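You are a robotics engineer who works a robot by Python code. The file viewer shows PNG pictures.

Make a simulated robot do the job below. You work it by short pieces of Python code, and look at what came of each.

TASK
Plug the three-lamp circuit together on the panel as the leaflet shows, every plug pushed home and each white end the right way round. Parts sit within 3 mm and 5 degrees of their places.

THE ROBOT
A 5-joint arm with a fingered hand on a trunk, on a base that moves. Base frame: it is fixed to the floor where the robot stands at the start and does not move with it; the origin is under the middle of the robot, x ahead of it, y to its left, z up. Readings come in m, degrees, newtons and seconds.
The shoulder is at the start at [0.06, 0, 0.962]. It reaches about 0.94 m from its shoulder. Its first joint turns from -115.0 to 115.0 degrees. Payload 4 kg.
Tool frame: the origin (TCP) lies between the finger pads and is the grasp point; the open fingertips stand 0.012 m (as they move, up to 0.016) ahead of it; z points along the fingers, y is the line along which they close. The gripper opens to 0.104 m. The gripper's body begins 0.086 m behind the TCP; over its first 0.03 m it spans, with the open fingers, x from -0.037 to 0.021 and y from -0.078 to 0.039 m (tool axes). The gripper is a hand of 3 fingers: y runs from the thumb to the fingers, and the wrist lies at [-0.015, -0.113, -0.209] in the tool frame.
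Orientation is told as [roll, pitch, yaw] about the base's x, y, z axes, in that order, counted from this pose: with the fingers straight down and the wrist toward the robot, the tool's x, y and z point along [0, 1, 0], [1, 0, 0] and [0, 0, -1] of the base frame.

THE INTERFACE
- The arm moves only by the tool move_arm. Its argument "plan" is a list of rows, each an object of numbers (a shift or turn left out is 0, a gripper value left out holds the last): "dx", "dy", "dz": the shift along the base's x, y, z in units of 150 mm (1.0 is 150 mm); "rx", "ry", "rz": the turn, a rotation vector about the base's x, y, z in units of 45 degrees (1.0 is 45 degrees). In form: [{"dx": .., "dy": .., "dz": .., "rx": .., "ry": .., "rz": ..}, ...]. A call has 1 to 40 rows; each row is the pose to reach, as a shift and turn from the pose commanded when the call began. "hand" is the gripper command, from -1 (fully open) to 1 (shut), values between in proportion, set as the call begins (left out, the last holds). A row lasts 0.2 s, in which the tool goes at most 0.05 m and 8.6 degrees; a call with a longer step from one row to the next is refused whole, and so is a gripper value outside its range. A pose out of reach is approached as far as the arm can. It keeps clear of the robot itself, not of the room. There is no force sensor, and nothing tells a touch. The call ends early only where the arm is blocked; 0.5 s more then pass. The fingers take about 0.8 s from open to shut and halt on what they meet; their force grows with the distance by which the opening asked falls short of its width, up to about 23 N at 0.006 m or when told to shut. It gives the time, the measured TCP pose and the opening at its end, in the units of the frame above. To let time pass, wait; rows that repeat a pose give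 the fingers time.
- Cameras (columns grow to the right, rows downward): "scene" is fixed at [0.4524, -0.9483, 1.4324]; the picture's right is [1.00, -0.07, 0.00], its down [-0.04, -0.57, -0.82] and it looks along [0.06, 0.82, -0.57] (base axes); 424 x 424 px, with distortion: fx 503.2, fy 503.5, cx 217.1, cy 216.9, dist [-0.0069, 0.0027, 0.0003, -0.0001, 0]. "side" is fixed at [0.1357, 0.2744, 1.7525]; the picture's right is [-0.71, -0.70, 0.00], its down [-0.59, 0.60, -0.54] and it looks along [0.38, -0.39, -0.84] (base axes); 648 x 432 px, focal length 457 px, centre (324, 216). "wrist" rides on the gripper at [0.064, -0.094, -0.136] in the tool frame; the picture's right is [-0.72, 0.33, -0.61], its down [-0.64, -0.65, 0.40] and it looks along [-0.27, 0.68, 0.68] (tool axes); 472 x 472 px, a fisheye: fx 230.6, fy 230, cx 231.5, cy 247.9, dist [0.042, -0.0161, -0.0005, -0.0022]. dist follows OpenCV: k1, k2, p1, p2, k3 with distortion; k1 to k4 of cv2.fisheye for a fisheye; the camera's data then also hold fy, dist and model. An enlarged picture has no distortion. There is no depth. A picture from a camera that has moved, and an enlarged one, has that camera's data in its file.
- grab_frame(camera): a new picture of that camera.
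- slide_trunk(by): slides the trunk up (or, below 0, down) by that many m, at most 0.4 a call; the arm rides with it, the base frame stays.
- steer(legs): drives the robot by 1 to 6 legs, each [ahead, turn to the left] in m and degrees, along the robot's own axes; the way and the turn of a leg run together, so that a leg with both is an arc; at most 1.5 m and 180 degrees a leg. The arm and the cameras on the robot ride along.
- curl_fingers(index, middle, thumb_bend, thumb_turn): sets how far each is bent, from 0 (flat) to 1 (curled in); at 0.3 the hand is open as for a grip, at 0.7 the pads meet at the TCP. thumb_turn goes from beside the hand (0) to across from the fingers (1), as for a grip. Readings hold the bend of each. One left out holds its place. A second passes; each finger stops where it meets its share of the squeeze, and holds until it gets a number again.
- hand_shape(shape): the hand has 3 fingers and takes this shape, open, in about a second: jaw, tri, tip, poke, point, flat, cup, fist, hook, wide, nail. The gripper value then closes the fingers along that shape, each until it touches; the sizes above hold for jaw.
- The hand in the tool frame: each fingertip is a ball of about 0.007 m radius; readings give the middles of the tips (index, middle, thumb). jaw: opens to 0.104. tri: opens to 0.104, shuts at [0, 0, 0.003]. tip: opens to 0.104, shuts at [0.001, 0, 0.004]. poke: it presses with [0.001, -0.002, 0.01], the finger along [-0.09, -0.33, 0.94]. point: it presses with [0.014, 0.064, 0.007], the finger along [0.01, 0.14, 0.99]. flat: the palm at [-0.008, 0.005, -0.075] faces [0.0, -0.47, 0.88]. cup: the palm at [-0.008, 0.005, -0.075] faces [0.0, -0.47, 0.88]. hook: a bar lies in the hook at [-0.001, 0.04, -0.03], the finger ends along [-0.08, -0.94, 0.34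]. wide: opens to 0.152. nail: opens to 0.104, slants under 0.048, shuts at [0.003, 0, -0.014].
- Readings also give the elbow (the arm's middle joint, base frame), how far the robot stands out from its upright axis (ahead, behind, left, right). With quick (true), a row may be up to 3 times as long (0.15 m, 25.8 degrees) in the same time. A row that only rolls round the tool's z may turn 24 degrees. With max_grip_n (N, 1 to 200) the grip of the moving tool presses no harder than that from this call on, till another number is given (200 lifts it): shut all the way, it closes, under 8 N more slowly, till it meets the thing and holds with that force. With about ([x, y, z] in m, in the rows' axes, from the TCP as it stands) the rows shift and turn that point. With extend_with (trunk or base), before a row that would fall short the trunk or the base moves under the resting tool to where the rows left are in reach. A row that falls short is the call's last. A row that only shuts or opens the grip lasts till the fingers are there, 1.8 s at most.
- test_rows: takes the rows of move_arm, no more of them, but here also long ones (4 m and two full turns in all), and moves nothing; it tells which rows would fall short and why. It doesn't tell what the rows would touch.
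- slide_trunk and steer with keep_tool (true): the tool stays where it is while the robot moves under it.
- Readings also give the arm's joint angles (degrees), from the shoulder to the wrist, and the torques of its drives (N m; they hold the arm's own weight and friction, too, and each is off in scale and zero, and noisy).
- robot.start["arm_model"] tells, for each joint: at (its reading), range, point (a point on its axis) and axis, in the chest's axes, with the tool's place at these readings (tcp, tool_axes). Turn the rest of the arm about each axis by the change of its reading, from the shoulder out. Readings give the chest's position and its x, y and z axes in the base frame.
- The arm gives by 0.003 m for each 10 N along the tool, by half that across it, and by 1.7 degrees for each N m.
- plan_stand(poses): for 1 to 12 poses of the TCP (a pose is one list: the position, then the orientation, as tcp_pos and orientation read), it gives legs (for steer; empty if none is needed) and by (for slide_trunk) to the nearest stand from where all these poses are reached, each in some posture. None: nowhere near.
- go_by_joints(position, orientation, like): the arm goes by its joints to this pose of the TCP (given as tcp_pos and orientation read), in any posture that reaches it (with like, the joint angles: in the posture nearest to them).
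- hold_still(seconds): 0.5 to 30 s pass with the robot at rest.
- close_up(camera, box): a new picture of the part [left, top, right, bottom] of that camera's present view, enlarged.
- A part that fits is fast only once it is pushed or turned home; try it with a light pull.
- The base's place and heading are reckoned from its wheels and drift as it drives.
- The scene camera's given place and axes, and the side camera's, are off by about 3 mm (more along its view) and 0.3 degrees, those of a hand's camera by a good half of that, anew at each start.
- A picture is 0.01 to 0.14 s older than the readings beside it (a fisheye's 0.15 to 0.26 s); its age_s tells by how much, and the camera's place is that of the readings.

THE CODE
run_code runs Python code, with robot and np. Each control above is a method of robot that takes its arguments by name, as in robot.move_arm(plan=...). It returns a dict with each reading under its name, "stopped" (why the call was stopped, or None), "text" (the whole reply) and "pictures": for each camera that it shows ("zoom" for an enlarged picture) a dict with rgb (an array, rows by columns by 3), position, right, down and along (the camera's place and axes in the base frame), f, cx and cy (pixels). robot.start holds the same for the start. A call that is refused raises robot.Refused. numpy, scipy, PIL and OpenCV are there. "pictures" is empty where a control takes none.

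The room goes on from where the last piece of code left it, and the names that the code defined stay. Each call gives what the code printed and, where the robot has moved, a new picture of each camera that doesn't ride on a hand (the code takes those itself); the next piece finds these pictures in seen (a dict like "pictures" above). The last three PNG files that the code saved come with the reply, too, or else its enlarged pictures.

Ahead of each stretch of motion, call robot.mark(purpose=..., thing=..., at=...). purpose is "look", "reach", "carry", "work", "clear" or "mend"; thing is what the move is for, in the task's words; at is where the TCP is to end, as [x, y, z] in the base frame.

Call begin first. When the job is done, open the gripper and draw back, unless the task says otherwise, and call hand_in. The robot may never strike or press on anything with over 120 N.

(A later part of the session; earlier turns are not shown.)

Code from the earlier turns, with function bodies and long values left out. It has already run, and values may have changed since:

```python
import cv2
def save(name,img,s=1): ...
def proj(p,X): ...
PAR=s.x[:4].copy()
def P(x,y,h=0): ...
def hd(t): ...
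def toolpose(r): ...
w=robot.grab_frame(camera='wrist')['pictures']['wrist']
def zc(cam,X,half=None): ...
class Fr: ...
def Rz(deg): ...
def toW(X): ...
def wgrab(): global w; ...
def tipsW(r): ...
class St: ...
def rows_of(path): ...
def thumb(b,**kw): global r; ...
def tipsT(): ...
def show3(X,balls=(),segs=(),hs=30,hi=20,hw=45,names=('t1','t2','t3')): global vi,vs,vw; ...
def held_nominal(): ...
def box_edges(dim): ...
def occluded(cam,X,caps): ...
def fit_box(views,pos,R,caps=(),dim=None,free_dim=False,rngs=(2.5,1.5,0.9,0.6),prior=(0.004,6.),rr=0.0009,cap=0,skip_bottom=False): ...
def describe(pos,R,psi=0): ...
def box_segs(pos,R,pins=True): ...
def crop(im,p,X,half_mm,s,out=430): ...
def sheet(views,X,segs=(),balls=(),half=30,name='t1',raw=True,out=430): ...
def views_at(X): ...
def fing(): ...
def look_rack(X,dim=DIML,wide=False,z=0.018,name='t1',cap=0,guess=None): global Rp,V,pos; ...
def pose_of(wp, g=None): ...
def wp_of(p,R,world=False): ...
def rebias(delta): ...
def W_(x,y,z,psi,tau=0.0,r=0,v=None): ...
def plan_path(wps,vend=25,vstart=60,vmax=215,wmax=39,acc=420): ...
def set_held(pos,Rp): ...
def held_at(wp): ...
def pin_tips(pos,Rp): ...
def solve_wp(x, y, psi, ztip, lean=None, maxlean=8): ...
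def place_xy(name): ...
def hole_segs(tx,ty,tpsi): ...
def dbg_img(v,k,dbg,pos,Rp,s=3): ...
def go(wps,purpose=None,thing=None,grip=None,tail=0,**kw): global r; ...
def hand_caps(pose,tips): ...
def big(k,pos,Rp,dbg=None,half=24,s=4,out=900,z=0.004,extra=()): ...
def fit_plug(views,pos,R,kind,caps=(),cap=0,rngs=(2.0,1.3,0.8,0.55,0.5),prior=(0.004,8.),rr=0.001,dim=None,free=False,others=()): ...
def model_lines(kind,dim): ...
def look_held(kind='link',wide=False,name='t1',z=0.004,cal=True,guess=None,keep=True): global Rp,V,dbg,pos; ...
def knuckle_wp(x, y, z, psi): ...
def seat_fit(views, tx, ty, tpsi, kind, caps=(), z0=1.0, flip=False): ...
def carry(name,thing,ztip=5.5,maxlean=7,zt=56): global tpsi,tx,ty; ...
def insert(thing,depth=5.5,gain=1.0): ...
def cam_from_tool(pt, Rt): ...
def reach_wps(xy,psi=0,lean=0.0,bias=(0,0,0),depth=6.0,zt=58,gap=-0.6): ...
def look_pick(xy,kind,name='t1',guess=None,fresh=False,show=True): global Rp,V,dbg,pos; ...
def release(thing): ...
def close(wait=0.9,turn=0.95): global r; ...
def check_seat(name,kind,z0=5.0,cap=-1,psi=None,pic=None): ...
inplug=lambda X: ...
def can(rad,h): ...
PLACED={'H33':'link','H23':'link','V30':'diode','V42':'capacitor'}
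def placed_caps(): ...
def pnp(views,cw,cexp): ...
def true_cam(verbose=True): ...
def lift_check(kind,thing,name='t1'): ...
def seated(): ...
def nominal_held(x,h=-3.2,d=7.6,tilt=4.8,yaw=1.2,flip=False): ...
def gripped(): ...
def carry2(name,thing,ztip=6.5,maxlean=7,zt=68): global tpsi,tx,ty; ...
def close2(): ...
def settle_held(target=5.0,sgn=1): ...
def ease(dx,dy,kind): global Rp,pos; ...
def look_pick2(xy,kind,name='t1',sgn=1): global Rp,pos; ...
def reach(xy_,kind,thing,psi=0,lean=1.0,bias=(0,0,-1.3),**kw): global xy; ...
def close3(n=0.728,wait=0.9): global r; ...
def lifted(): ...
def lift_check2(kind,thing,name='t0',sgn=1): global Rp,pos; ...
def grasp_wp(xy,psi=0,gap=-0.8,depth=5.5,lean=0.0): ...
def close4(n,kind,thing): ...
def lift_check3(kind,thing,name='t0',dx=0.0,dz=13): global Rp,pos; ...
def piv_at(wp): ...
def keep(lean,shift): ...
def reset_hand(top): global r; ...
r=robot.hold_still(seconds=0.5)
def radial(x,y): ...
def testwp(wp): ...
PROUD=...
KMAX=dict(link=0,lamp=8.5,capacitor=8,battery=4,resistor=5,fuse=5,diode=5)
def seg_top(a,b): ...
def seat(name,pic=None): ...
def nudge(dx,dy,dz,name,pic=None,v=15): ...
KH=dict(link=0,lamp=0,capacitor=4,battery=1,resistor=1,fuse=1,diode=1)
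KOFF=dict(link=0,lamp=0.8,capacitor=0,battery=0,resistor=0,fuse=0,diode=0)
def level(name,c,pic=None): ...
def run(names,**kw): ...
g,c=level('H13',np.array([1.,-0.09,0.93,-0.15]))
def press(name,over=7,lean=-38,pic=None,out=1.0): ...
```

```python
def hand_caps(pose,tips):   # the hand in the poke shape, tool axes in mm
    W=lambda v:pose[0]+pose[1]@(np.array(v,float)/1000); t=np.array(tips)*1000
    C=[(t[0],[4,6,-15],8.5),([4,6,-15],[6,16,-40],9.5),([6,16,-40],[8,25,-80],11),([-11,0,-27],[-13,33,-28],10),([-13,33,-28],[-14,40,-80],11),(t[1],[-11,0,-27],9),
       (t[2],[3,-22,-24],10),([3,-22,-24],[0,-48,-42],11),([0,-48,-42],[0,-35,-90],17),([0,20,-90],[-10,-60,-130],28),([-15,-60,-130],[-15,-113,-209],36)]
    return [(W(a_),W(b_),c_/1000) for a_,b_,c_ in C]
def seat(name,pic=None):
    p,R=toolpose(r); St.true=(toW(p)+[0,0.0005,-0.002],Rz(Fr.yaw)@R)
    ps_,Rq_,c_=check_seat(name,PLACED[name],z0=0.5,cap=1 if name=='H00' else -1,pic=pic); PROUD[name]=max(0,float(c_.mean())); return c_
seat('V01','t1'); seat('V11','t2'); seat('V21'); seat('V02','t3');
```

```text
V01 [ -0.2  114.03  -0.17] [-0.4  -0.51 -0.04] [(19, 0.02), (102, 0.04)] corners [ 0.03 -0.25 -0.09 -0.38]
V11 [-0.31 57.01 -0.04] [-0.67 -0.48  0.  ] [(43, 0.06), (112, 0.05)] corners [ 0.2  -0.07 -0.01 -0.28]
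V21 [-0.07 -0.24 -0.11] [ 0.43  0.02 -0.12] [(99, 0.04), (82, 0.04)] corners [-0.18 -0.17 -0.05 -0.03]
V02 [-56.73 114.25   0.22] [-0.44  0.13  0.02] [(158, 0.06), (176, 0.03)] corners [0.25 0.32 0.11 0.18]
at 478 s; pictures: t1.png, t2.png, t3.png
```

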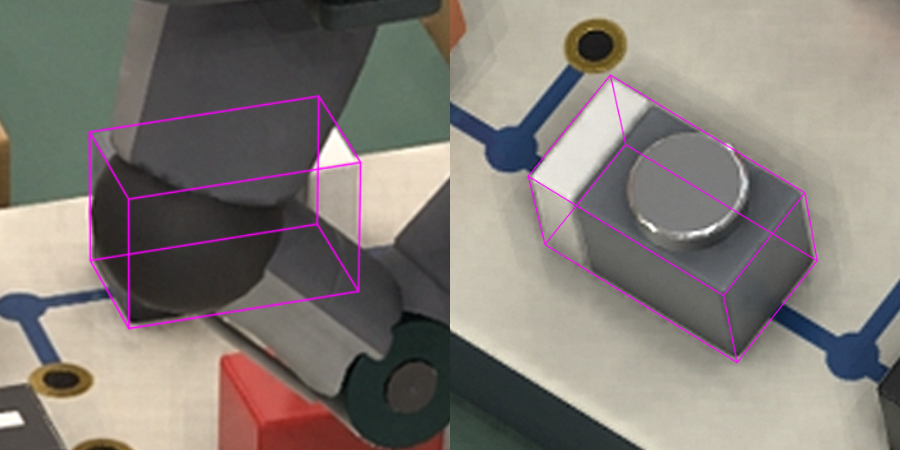

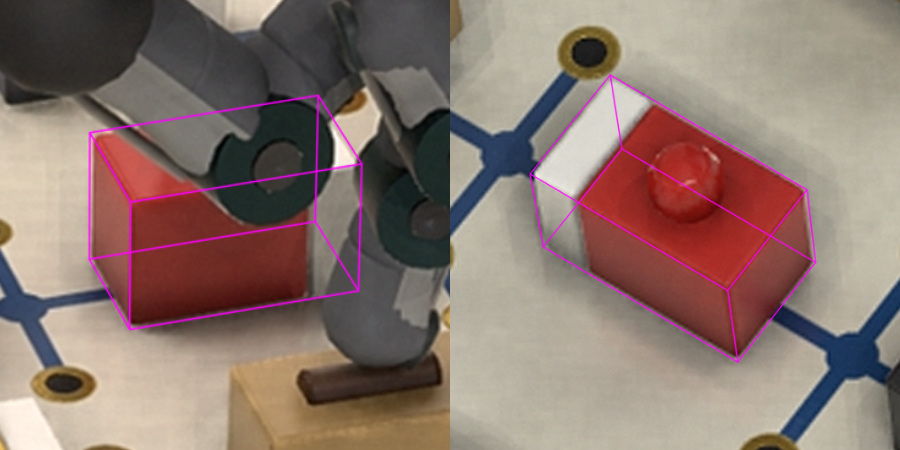

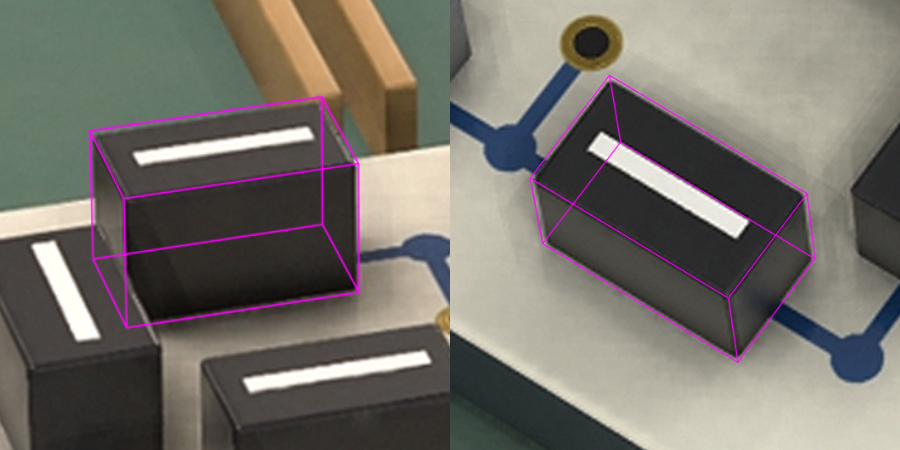

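```python
run(['V31','V30','H20'],out=0.5)
```

```text
t 480.4 10 rows; aim [ -1.1 -56.9  21.   -6.  -38. ] read-aim [ 4.44 -0.06 10.55 -0.07 -0.82] tau [3.4, -0.9, 1.53, 3.59, -0.2, 2.32, -0.41] chestz 0.9662
   give 10.5 [0.003, -0.0034, 0.001] elbow 131.0
V31 [ -0.37 -57.38   0.34] [ 0.18 -0.37 -0.02] [(83, 0.11), (70, 0.03)] corners [0.41 0.2  0.47 0.26]
t 482.7 9 rows; aim [ 55.9 -56.9  21.   -5.3 -38. ] read-aim [ 2.56  0.04  9.46 -0.26 -0.52] tau [1.83, -6.21, 1.5, 1.48, -0.21, 1.56, -0.3] chestz 0.9662
   give 9.5 [0.0031, -0.0018, 0.0026] elbow 120.2
V30 [ 56.57 -57.01   0.02] [-0.35  0.26 -0.06] [(99, 0.08), (57, 0.03)] corners [ 0.    0.15 -0.11  0.04]
t 484.6 8 rows; aim [ 82.7 -28.4  20.   -2.  -38. ] read-aim [ 2.27 -1.03  9.26 -0.04 -0.62] tau [-0.83, -6.43, 1.58, 1.39, -0.2, 1.56, -0.13] chestz 0.9663
   give 9.3 [0.0019, -0.0011, 0.0021] elbow 115.0
H20 [ 85.37 -28.08   0.1 ] [-0.45  0.14  0.15] [(109, 0.04), (83, 0.04)] corners [ 0.25  0.    0.21 -0.04]
at 485 s; pictures: scene, side, t1.png, t2.png, t3.png
```

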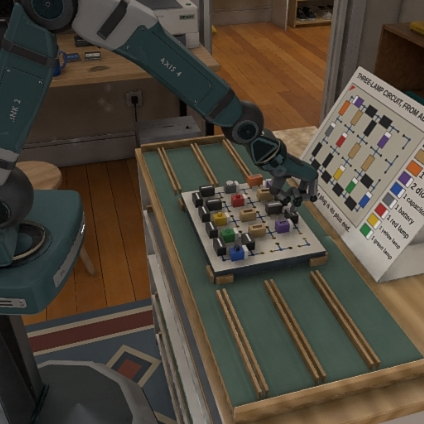

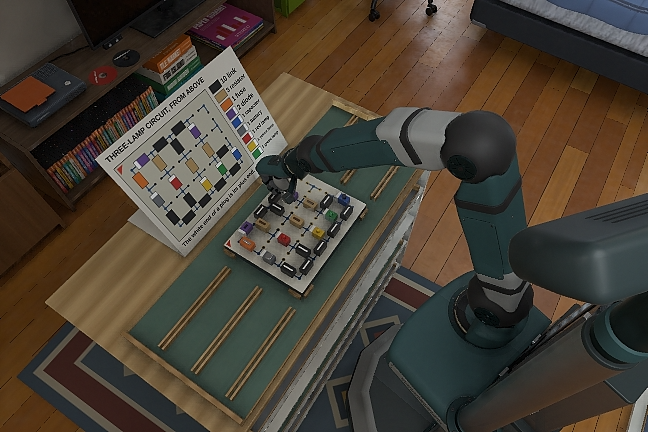

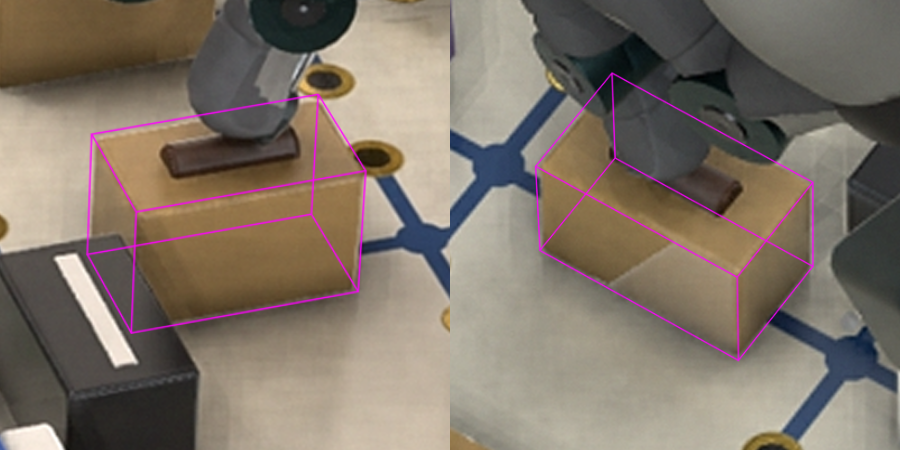

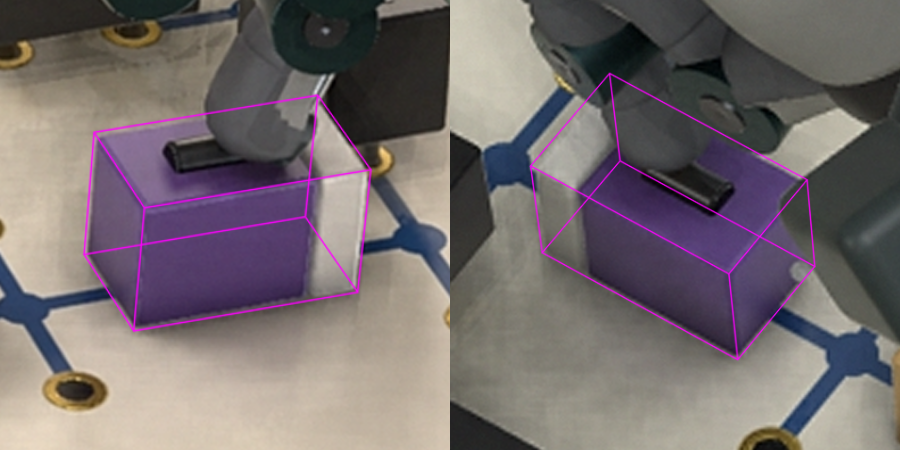

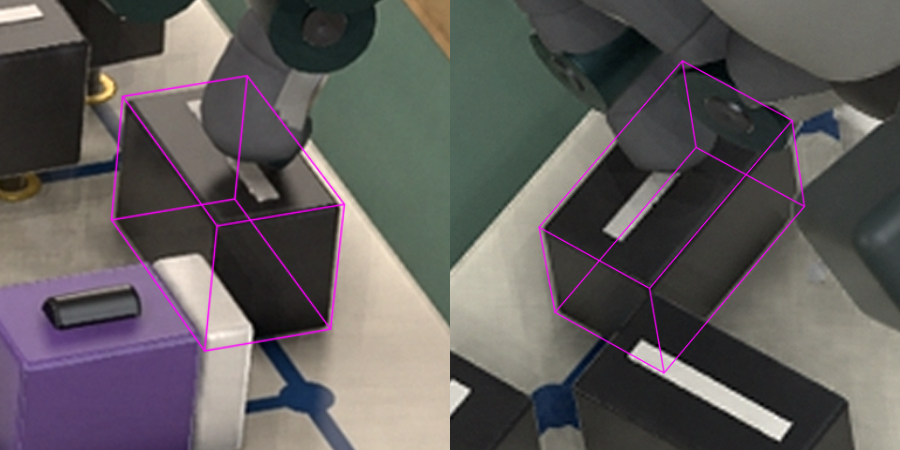

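```python
seat('V31'); seat('V21')
run(['V20','H10','V10'],out=0.5)
```

```text
V31 [ -0.41 -57.04   0.36] [-0.25 -0.26 -0.04] [(82, 0.07), (121, 0.06)] corners [0.48 0.33 0.4  0.25]
V21 [-0.06 -0.13 -0.05] [-0.28  0.04 -0.01] [(100, 0.03), (122, 0.04)] corners [-0.02  0.01 -0.1  -0.08]
t 486.5 8 rows; aim [ 55.9   0.1  20.    1.  -38. ] read-aim [ 2.03 -1.03  9.75  0.16 -0.72] tau [-0.29, -4.56, 1.7, 2.12, -0.19, 1.84, -0.2] chestz 0.9664
   give 9.7 [0.0027, -0.0011, 0.0032] elbow 120.8
V20 [56.91  0.17  0.03] [-0.47  0.18 -0.  ] [(128, 0.04), (103, 0.03)] corners [ 0.05  0.15 -0.1   0.  ]
t 488.2 8 rows; aim [ 82.7  28.6  20.    4.  -38. ] read-aim [ 1.77 -0.23  8.47 -0.32 -0.61] tau [-1.1, -4.95, 1.63, 2.14, -0.2, 1.61, -0.1] chestz 0.9664
   give 8.5 [0.0027, -0.0011, 0.0032] elbow 114.9
H10 [85.34 28.96  0.26] [-1.1   0.31  0.09] [(99, 0.06), (75, 0.03)] corners [ 0.61 -0.    0.51 -0.1 ]
t 490.6 9 rows; aim [ 55.9  57.1  21.    7.3 -38. ] read-aim [ 3.04  1.05 12.34  0.21 -1.02] tau [3.69, -4.1, 1.41, 2.53, -0.2, 2.01, -0.41] chestz 0.9662
   give 12.3 [0.0025, -0.0016, 0.0021] elbow 119.9
V10 [57.07 56.8  -0.04] [ 0.35 -0.14 -0.24] [(100, 0.07), (82, 0.08)] corners [-0.06 -0.13  0.05 -0.02]
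at 491 s; pictures: scene, side, t1.png, t2.png, t3.png
```

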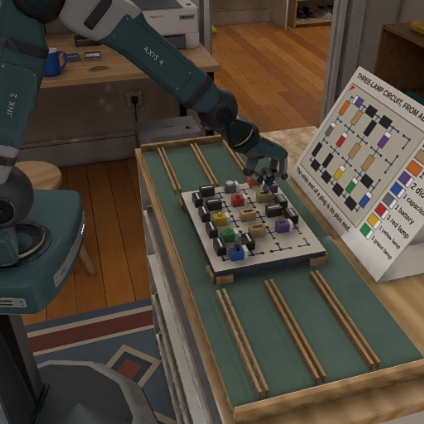

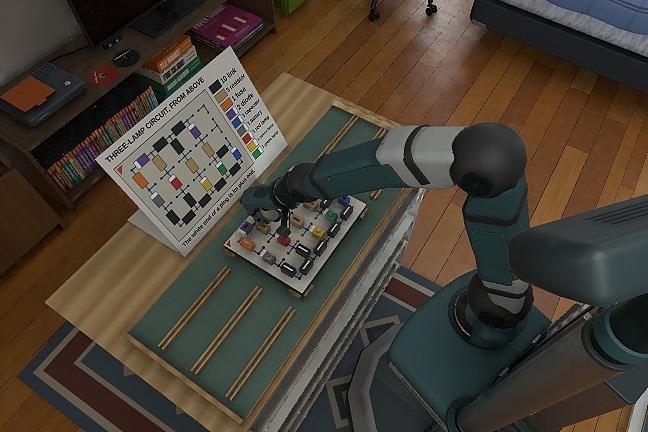

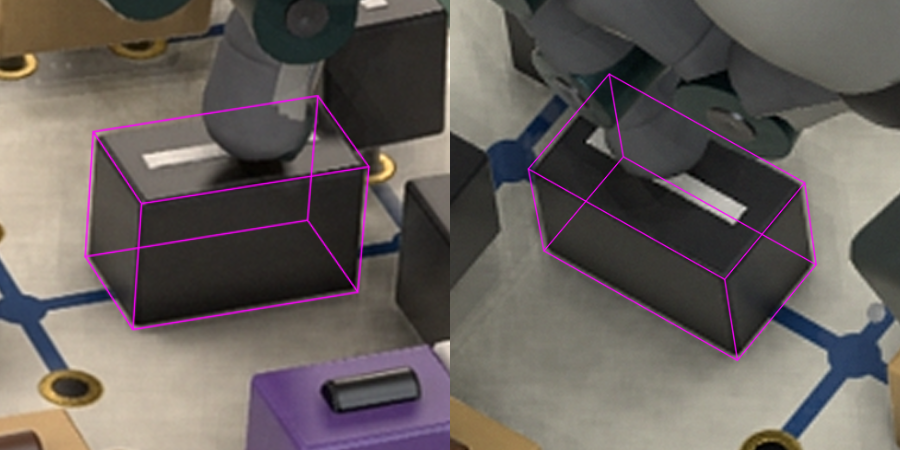

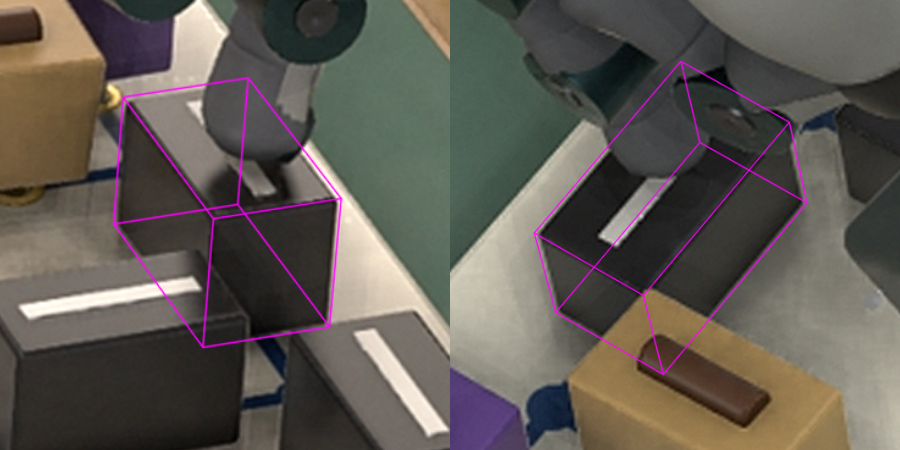

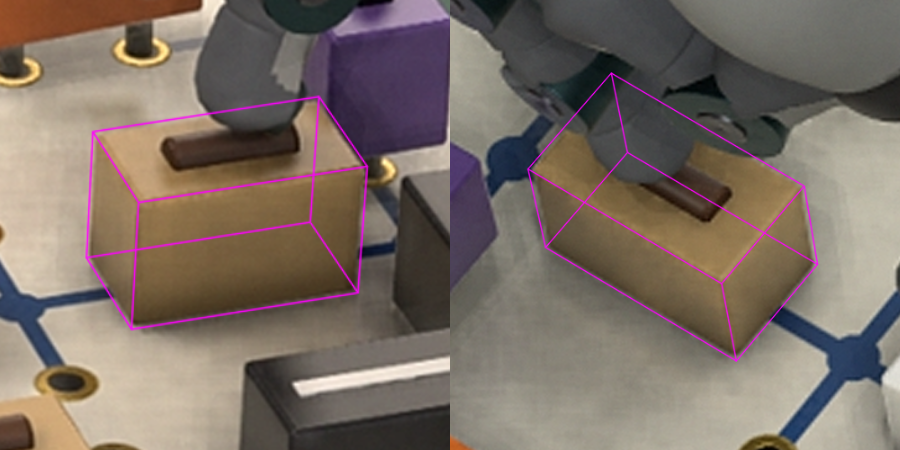

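```python
seat('H10'); seat('H20')
KH.update(fuse=2,diode=1.5)
run(['H00','V00'],out=0.0)
seat('H10');
```

```text
H10 [85.24 28.45  0.5 ] [-0.53 -0.12  0.01] [(162, 0.06), (0, None)] corners [0.63 0.33 0.67 0.37]
H20 [ 85.22 -28.5    0.43] [-0.29 -0.04  0.02] [(171, 0.03), (0, None)] corners [0.51 0.35 0.52 0.36]
t 492.7 8 rows; aim [ 82.7  85.6  21.5   9.9 -38. ] read-aim [ 2.11 -0.88  8.45 -0.09 -0.82] tau [0.98, -6.74, 1.6, 0.59, -0.23, 1.24, -0.18] chestz 0.9662
   give 8.5 [0.0031, -0.0031, 0.0024] elbow 113.5
H00 [85.49 85.81 -0.11] [-0.34 -0.44 -0.1 ] [(77, 0.06), (57, 0.03)] corners [-0.08 -0.27  0.06 -0.13]
t 495.0 9 rows; aim [ 55.4 114.1  22.   13.5 -38. ] read-aim [ 3.16 -1.5  10.25  0.16 -0.82] tau [1.9, -5.66, 1.61, 1.61, -0.17, 1.66, -0.27] chestz 0.9662
   give 10.2 [0.0031, -0.0016, 0.0035] elbow 117.8
V00 [ 56.68 114.02  -0.1 ] [-0.32 -0.49 -0.02] [(98, 0.05), (88, 0.05)] corners [ 0.09 -0.19 -0.01 -0.29]
H10 [85.23 28.44  0.52] [-0.61 -0.17  0.05] [(164, 0.05), (0, None)] corners [0.66 0.32 0.72 0.38]
at 495 s; pictures: scene, side, t1.png, t2.png
```

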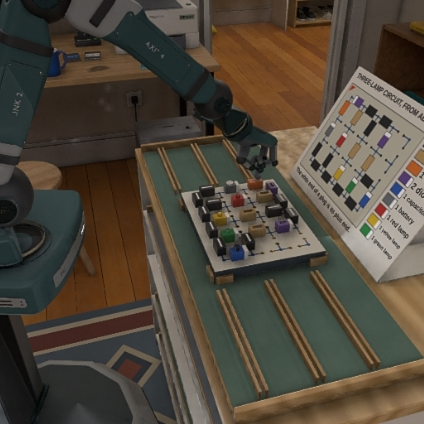

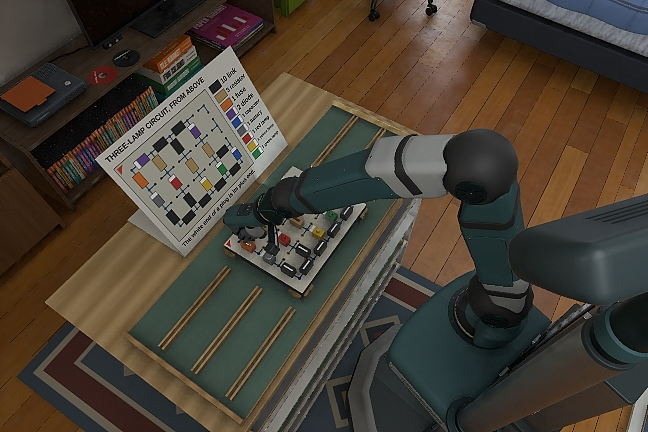

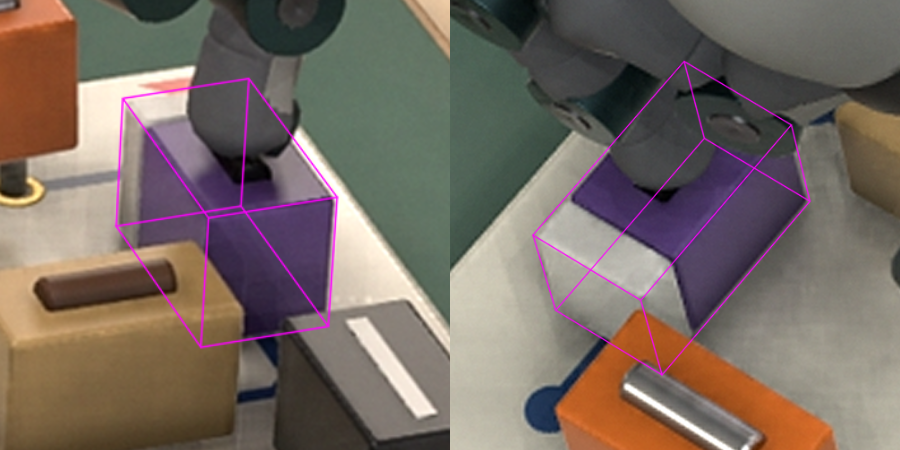

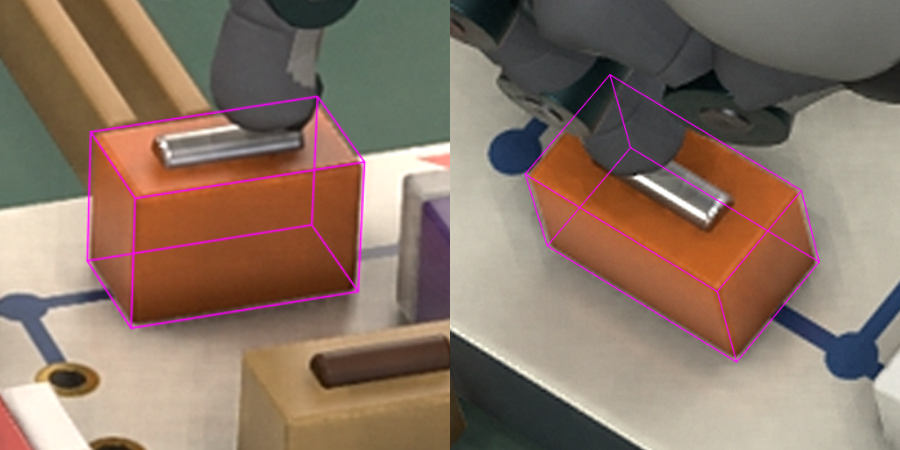

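```python
c=St.wp; az=radial(-10,-110)
print(testwp([-10,-110,200,az,-37])[:80])
go([W_(c[0],c[1],75,c[3],c[4],r=25),W_(-10,-110,200,az,-37)],'clear','the finished circuit',tail=2,vstart=40)
RES={}
for n in sorted(PLACED):
    RES[n]=seat(n)
print({n:round(float(v.max()),2) for n,v in RES.items()})
a=zc('scene',P(0,0,0.01),85); b=zc('side',P(0,0,0.01),85)
save('t1',a['rgb'],2.4); save('t2',b['rgb'],2)
wgrab(); save('t3',w['rgb'],2)
```

```text
every row is in reach
fingertips at the last pose, as now bent (base frame): [[0
t 497.7 13 rows; aim [ -10.  -110.   200.   -12.7  -37. ] read-aim [ 0.48 -2.63  1.88  0.16 -0.03] tau [1.96, -8.72, 1.67, -7.62, -0.17, -0.92, -0.09] chestz 0.9661
H00 [85.48 85.83 -0.06] [-0.42 -0.42 -0.17] [(97, 0.06), (106, 0.04)] corners [-0.01 -0.25  0.12 -0.11]
H03 [-85.67  85.77  -0.01] [-0.02  0.24  0.  ] [(170, 0.06), (176, 0.03)] corners [ 0.03  0.02 -0.04 -0.06]
H10 [85.37 28.96  0.16] [-0.46  0.02  0.11] [(165, 0.05), (171, 0.06)] corners [0.29 0.03 0.28 0.03]
H13 [-85.72  29.03   0.13] [-0.05  0.27  0.06] [(176, 0.09), (176, 0.04)] corners [0.18 0.16 0.1  0.07]
H20 [ 85.36 -28.09   0.11] [-0.16  0.06  0.08] [(172, 0.04), (169, 0.03)] corners [0.17 0.08 0.15 0.06]
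H23 [-85.74 -28.41   0.17] [ 0.08  0.31 -0.01] [(176, 0.06), (176, 0.04)] corners [0.2  0.24 0.1  0.14]
H32 [-28.75 -85.13   0.12] [-0.36  0.34 -0.15] [(160, 0.06), (172, 0.07)] corners [ 0.28  0.08  0.17 -0.03]
H33 [-85.74 -85.65   0.32] [-0.2   0.36 -0.07] [(176, 0.05), (176, 0.03)] corners [0.44 0.32 0.32 0.21]
V00 [ 56.67 114.04  -0.07] [-0.32 -0.53 -0.01] [(98, 0.05), (122, 0.05)] corners [ 0.12 -0.17  0.02 -0.27]
V01 [ -0.29 114.04  -0.11] [-0.35 -0.23 -0.06] [(100, 0.05), (103, 0.03)] corners [ 0.01 -0.12 -0.1  -0.23]
V02 [-56.78 114.2    0.22] [-0.11  0.14  0.  ] [(158, 0.06), (176, 0.03)] corners [0.2  0.28 0.16 0.24]
V10 [57.07 56.94 -0.02] [ 0.29 -0.27 -0.07] [(100, 0.06), (122, 0.04)] corners [ 0.01 -0.13  0.1  -0.04]
V11 [-0.39 56.95 -0.11] [-0.79 -0.11 -0.07] [(105, 0.06), (111, 0.05)] corners [ 0.04 -0.02 -0.21 -0.27]
V12 [-57.13  57.14   0.18] [-0.12  0.09  0.03] [(158, 0.05), (174, 0.04)] corners [0.17 0.23 0.14 0.19]
V20 [56.88  0.1   0.07] [-0.02  0.12  0.13] [(176, 0.04), (176, 0.04)] corners [0.04 0.11 0.03 0.1 ]
V21 [-0.09 -0.11 -0.08] [-0.42  0.06 -0.02] [(100, 0.03), (122, 0.04)] corners [-0.03  0.01 -0.16 -0.12]
V22 [-57.47   0.01  -0.03] [-0.63 -0.21  0.06] [(83, 0.09), (101, 0.09)] corners [ 0.13  0.01 -0.07 -0.18]
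V30 [ 56.55 -57.06   0.  ] [-0.82  0.18 -0.09] [(101, 0.08), (109, 0.03)] corners [ 0.08  0.18 -0.17 -0.07]
V31 [ -0.45 -56.99   0.37] [-0.32 -0.19 -0.02] [(82, 0.12), (121, 0.03)] corners [0.47 0.37 0.37 0.27]
V32 [-57.47 -57.01   0.05] [-0.78 -0.04 -0.09] [(87, 0.15), (101, 0.03)] corners [ 0.19  0.17 -0.06 -0.08]
V42 [ -57.4  -114.09    0.05] [-0.65  0.23 -0.03] [(103, 0.09), (94, 0.08)] corners [ 0.09  0.22 -0.12  0.01]
{'H00': 0.12, 'H03': 0.03, 'H10': 0.29, 'H13': 0.18, 'H20': 0.17, 'H23': 0.24, 'H32': 0.28, 'H33': 0.44, 'V00': 0.12, 'V01': 0.01, 'V02': 0.28, 'V10': 0.1, 'V11': 0.04, 'V12': 0.23, 'V20': 0.11, 'V21': 0.01, 'V22': 0.13, 'V30': 0.18, 'V31': 0.47, 'V32': 0.19, 'V42': 0.22}
at 498 s; pictures: scene, side, t1.png, t2.png, t3.png
```

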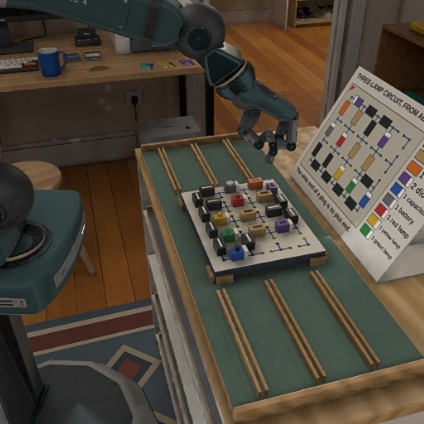

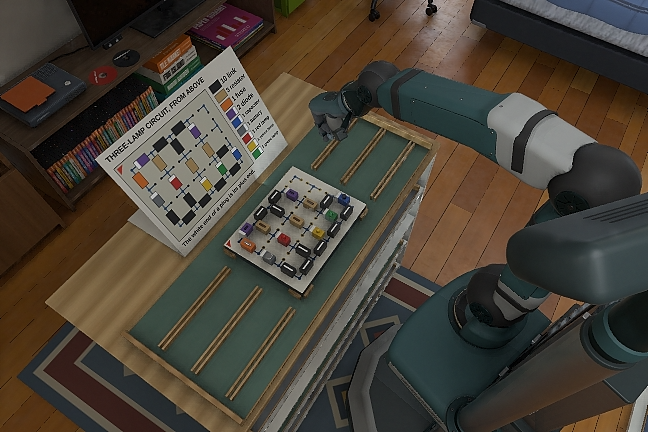

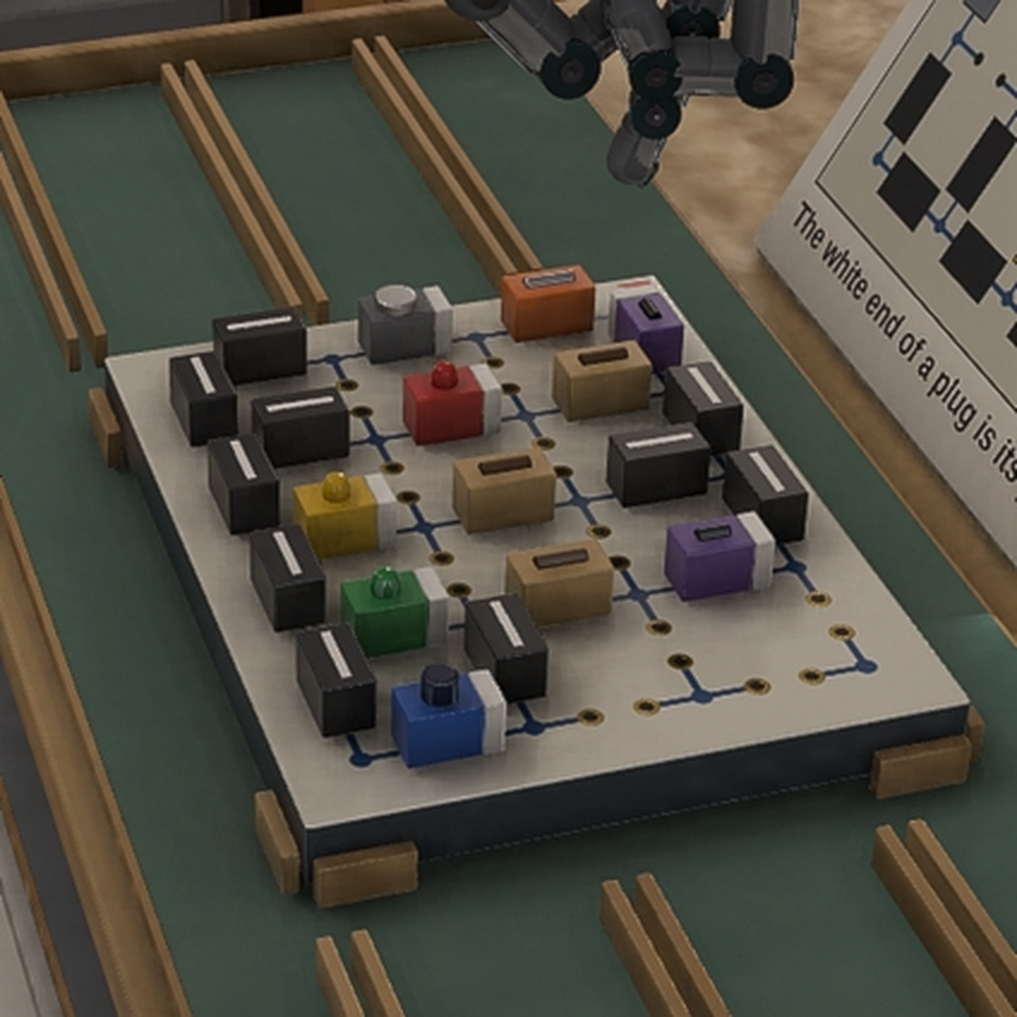

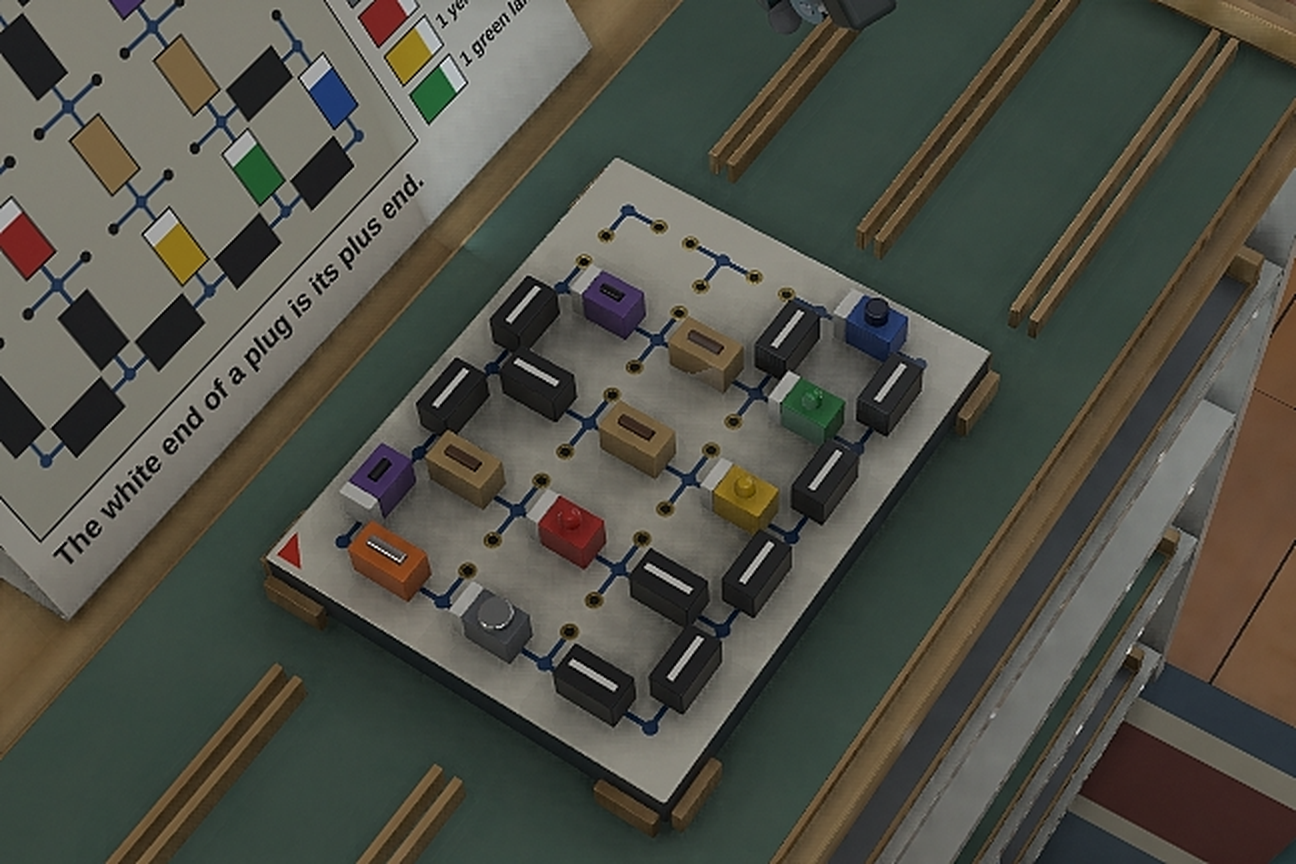

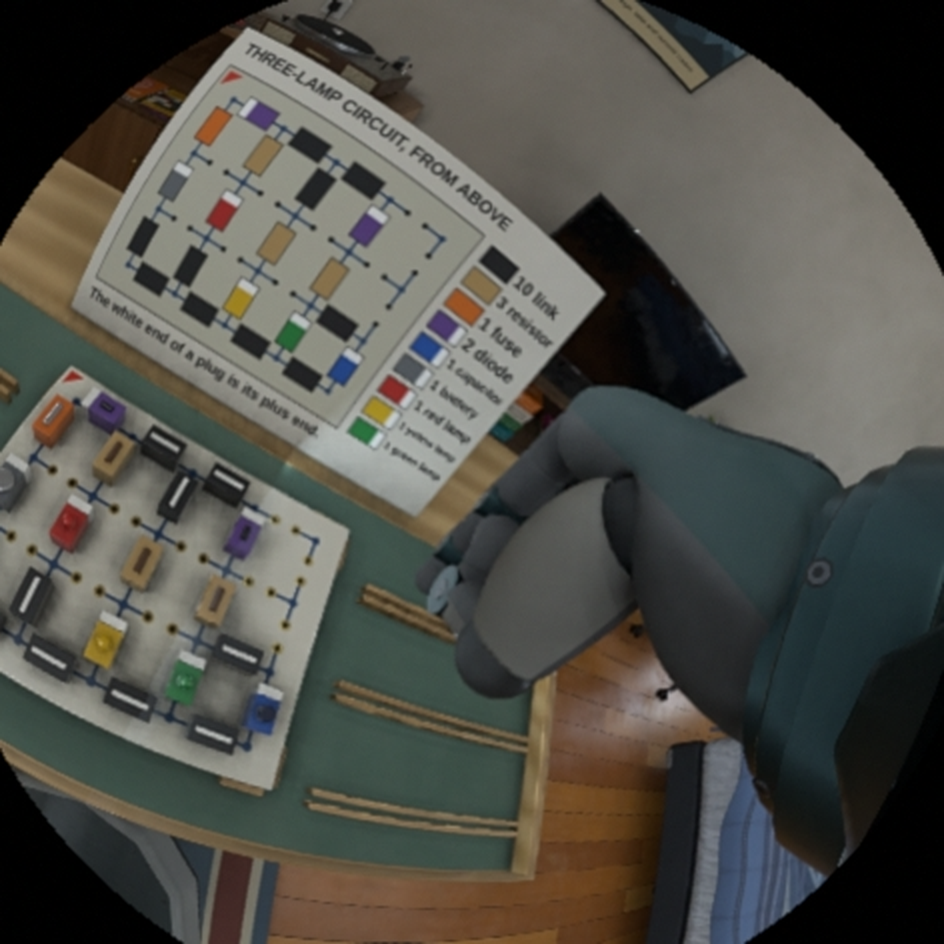

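```python
robot.mark(purpose='clear',thing='the finished circuit',at=[float(v) for v in r['tcp_pos']])
r=robot.hand_shape(shape='jaw'); print(r['grip_width'],r['bend'],r['stopped'])
b=zc('side',P(0,0,0.01),85)
s=3; xs=np.linspace(0.115,-0.115,230*s); ys=np.linspace(0.145,-0.145,290*s)
XX,YY=np.meshgrid(xs,ys,indexing='ij'); a_=np.radians(PAR[3])
Xw=np.c_[PAR[0]+XX.ravel()*np.cos(a_)-YY.ravel()*np.sin(a_),PAR[1]+XX.ravel()*np.sin(a_)+YY.ravel()*np.cos(a_),np.full(XX.size,PAR[2]+0.02)]
uv=proj(b,Xw).reshape(*XX.shape,2).astype(np.float32); top=np.clip(cv2.remap(b['rgb'],uv[...,0],uv[...,1],cv2.INTER_CUBIC)*1.6,0,255).astype(np.uint8)
z=robot.close_up(camera='side',box=[60,40,300,260])['pictures']['zoom']
save('t1',top); save('t2',np.clip(z['rgb']*1.4,0,255).astype(np.uint8),2)
seat('V31','t3');
```

```text
0.0964 [0.34, 0.33, 0.33, 0.98] None
V31 [ -0.46 -57.     0.38] [-0.36 -0.19 -0.04] [(82, 0.11), (121, 0.03)] corners [0.49 0.38 0.38 0.27]
at 499 s; pictures: scene, side, t1.png, t2.png, t3.png
```

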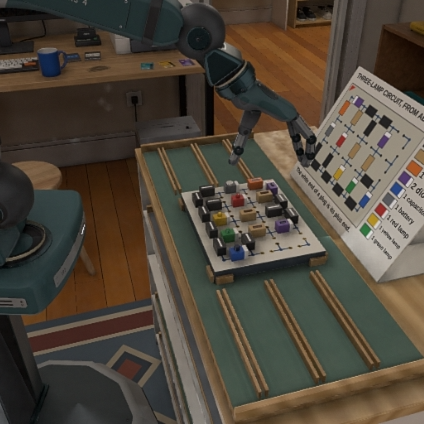

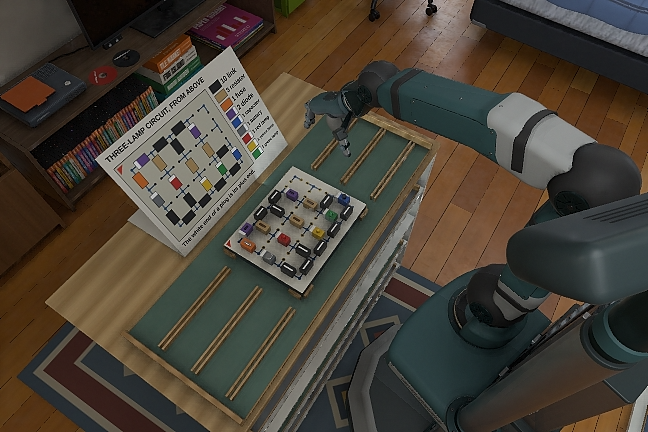

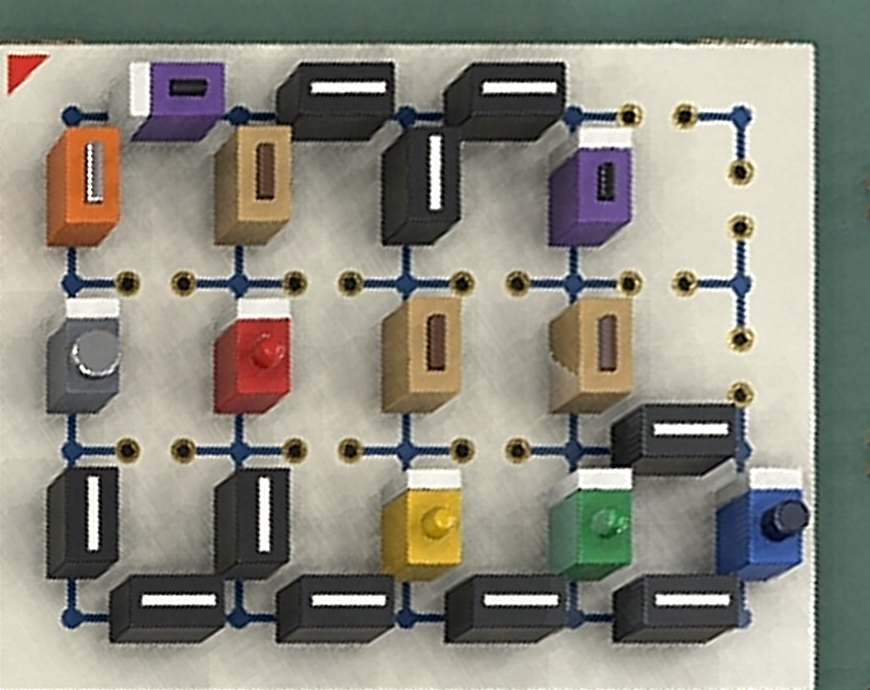

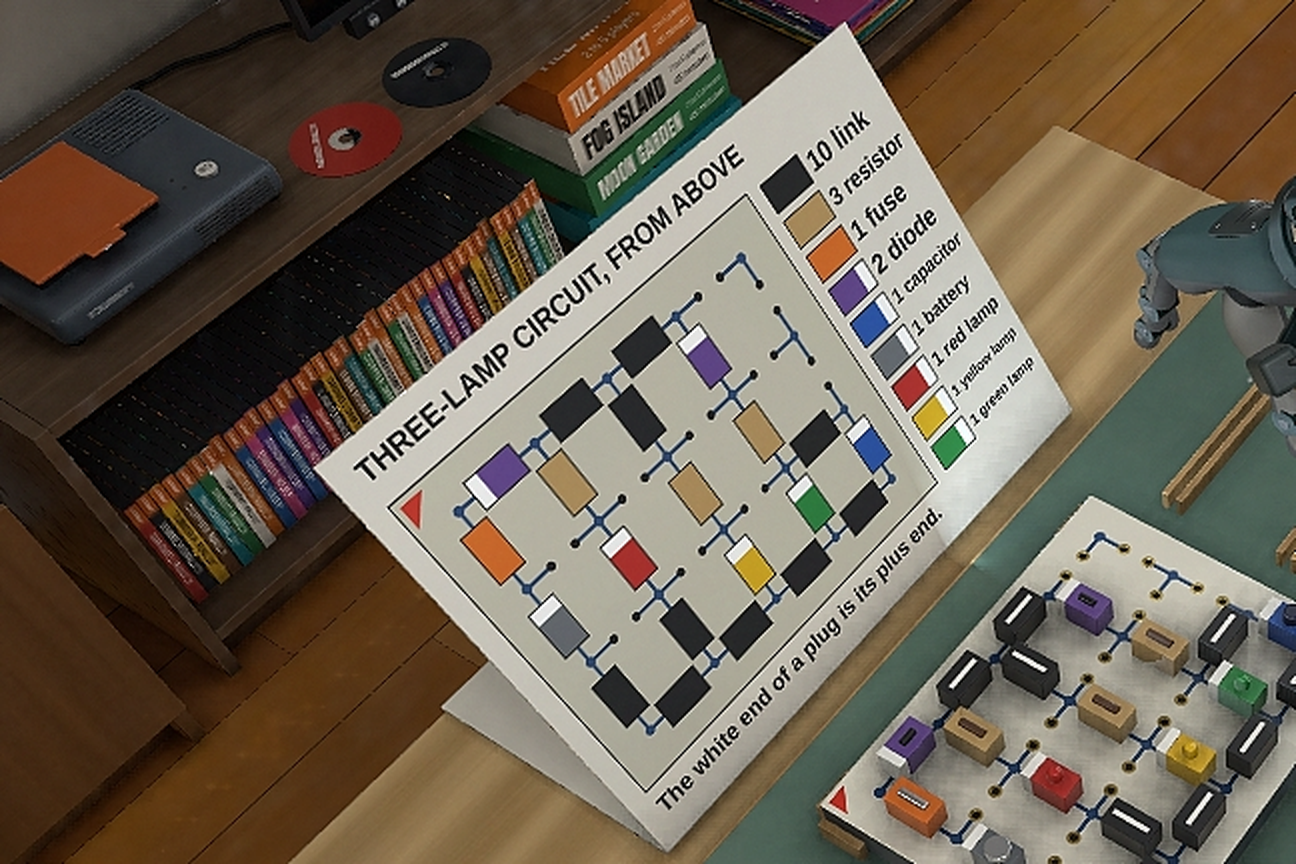

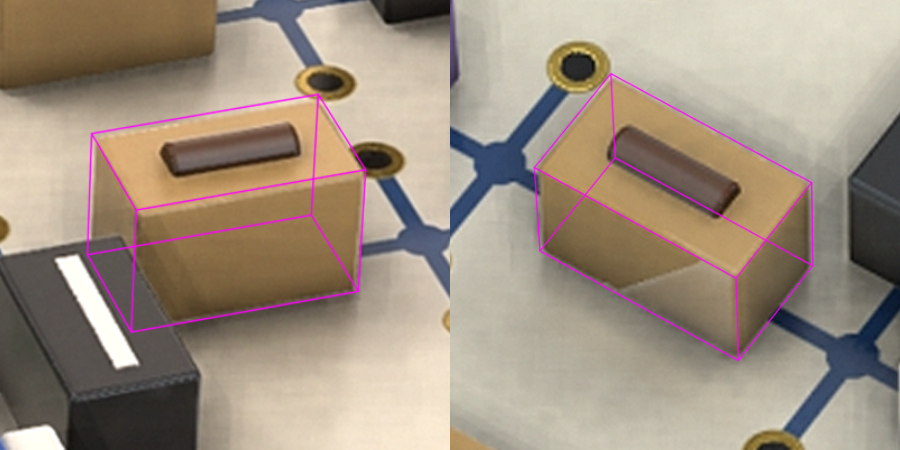

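Request:
hand_in()

```text
Handed in.
```

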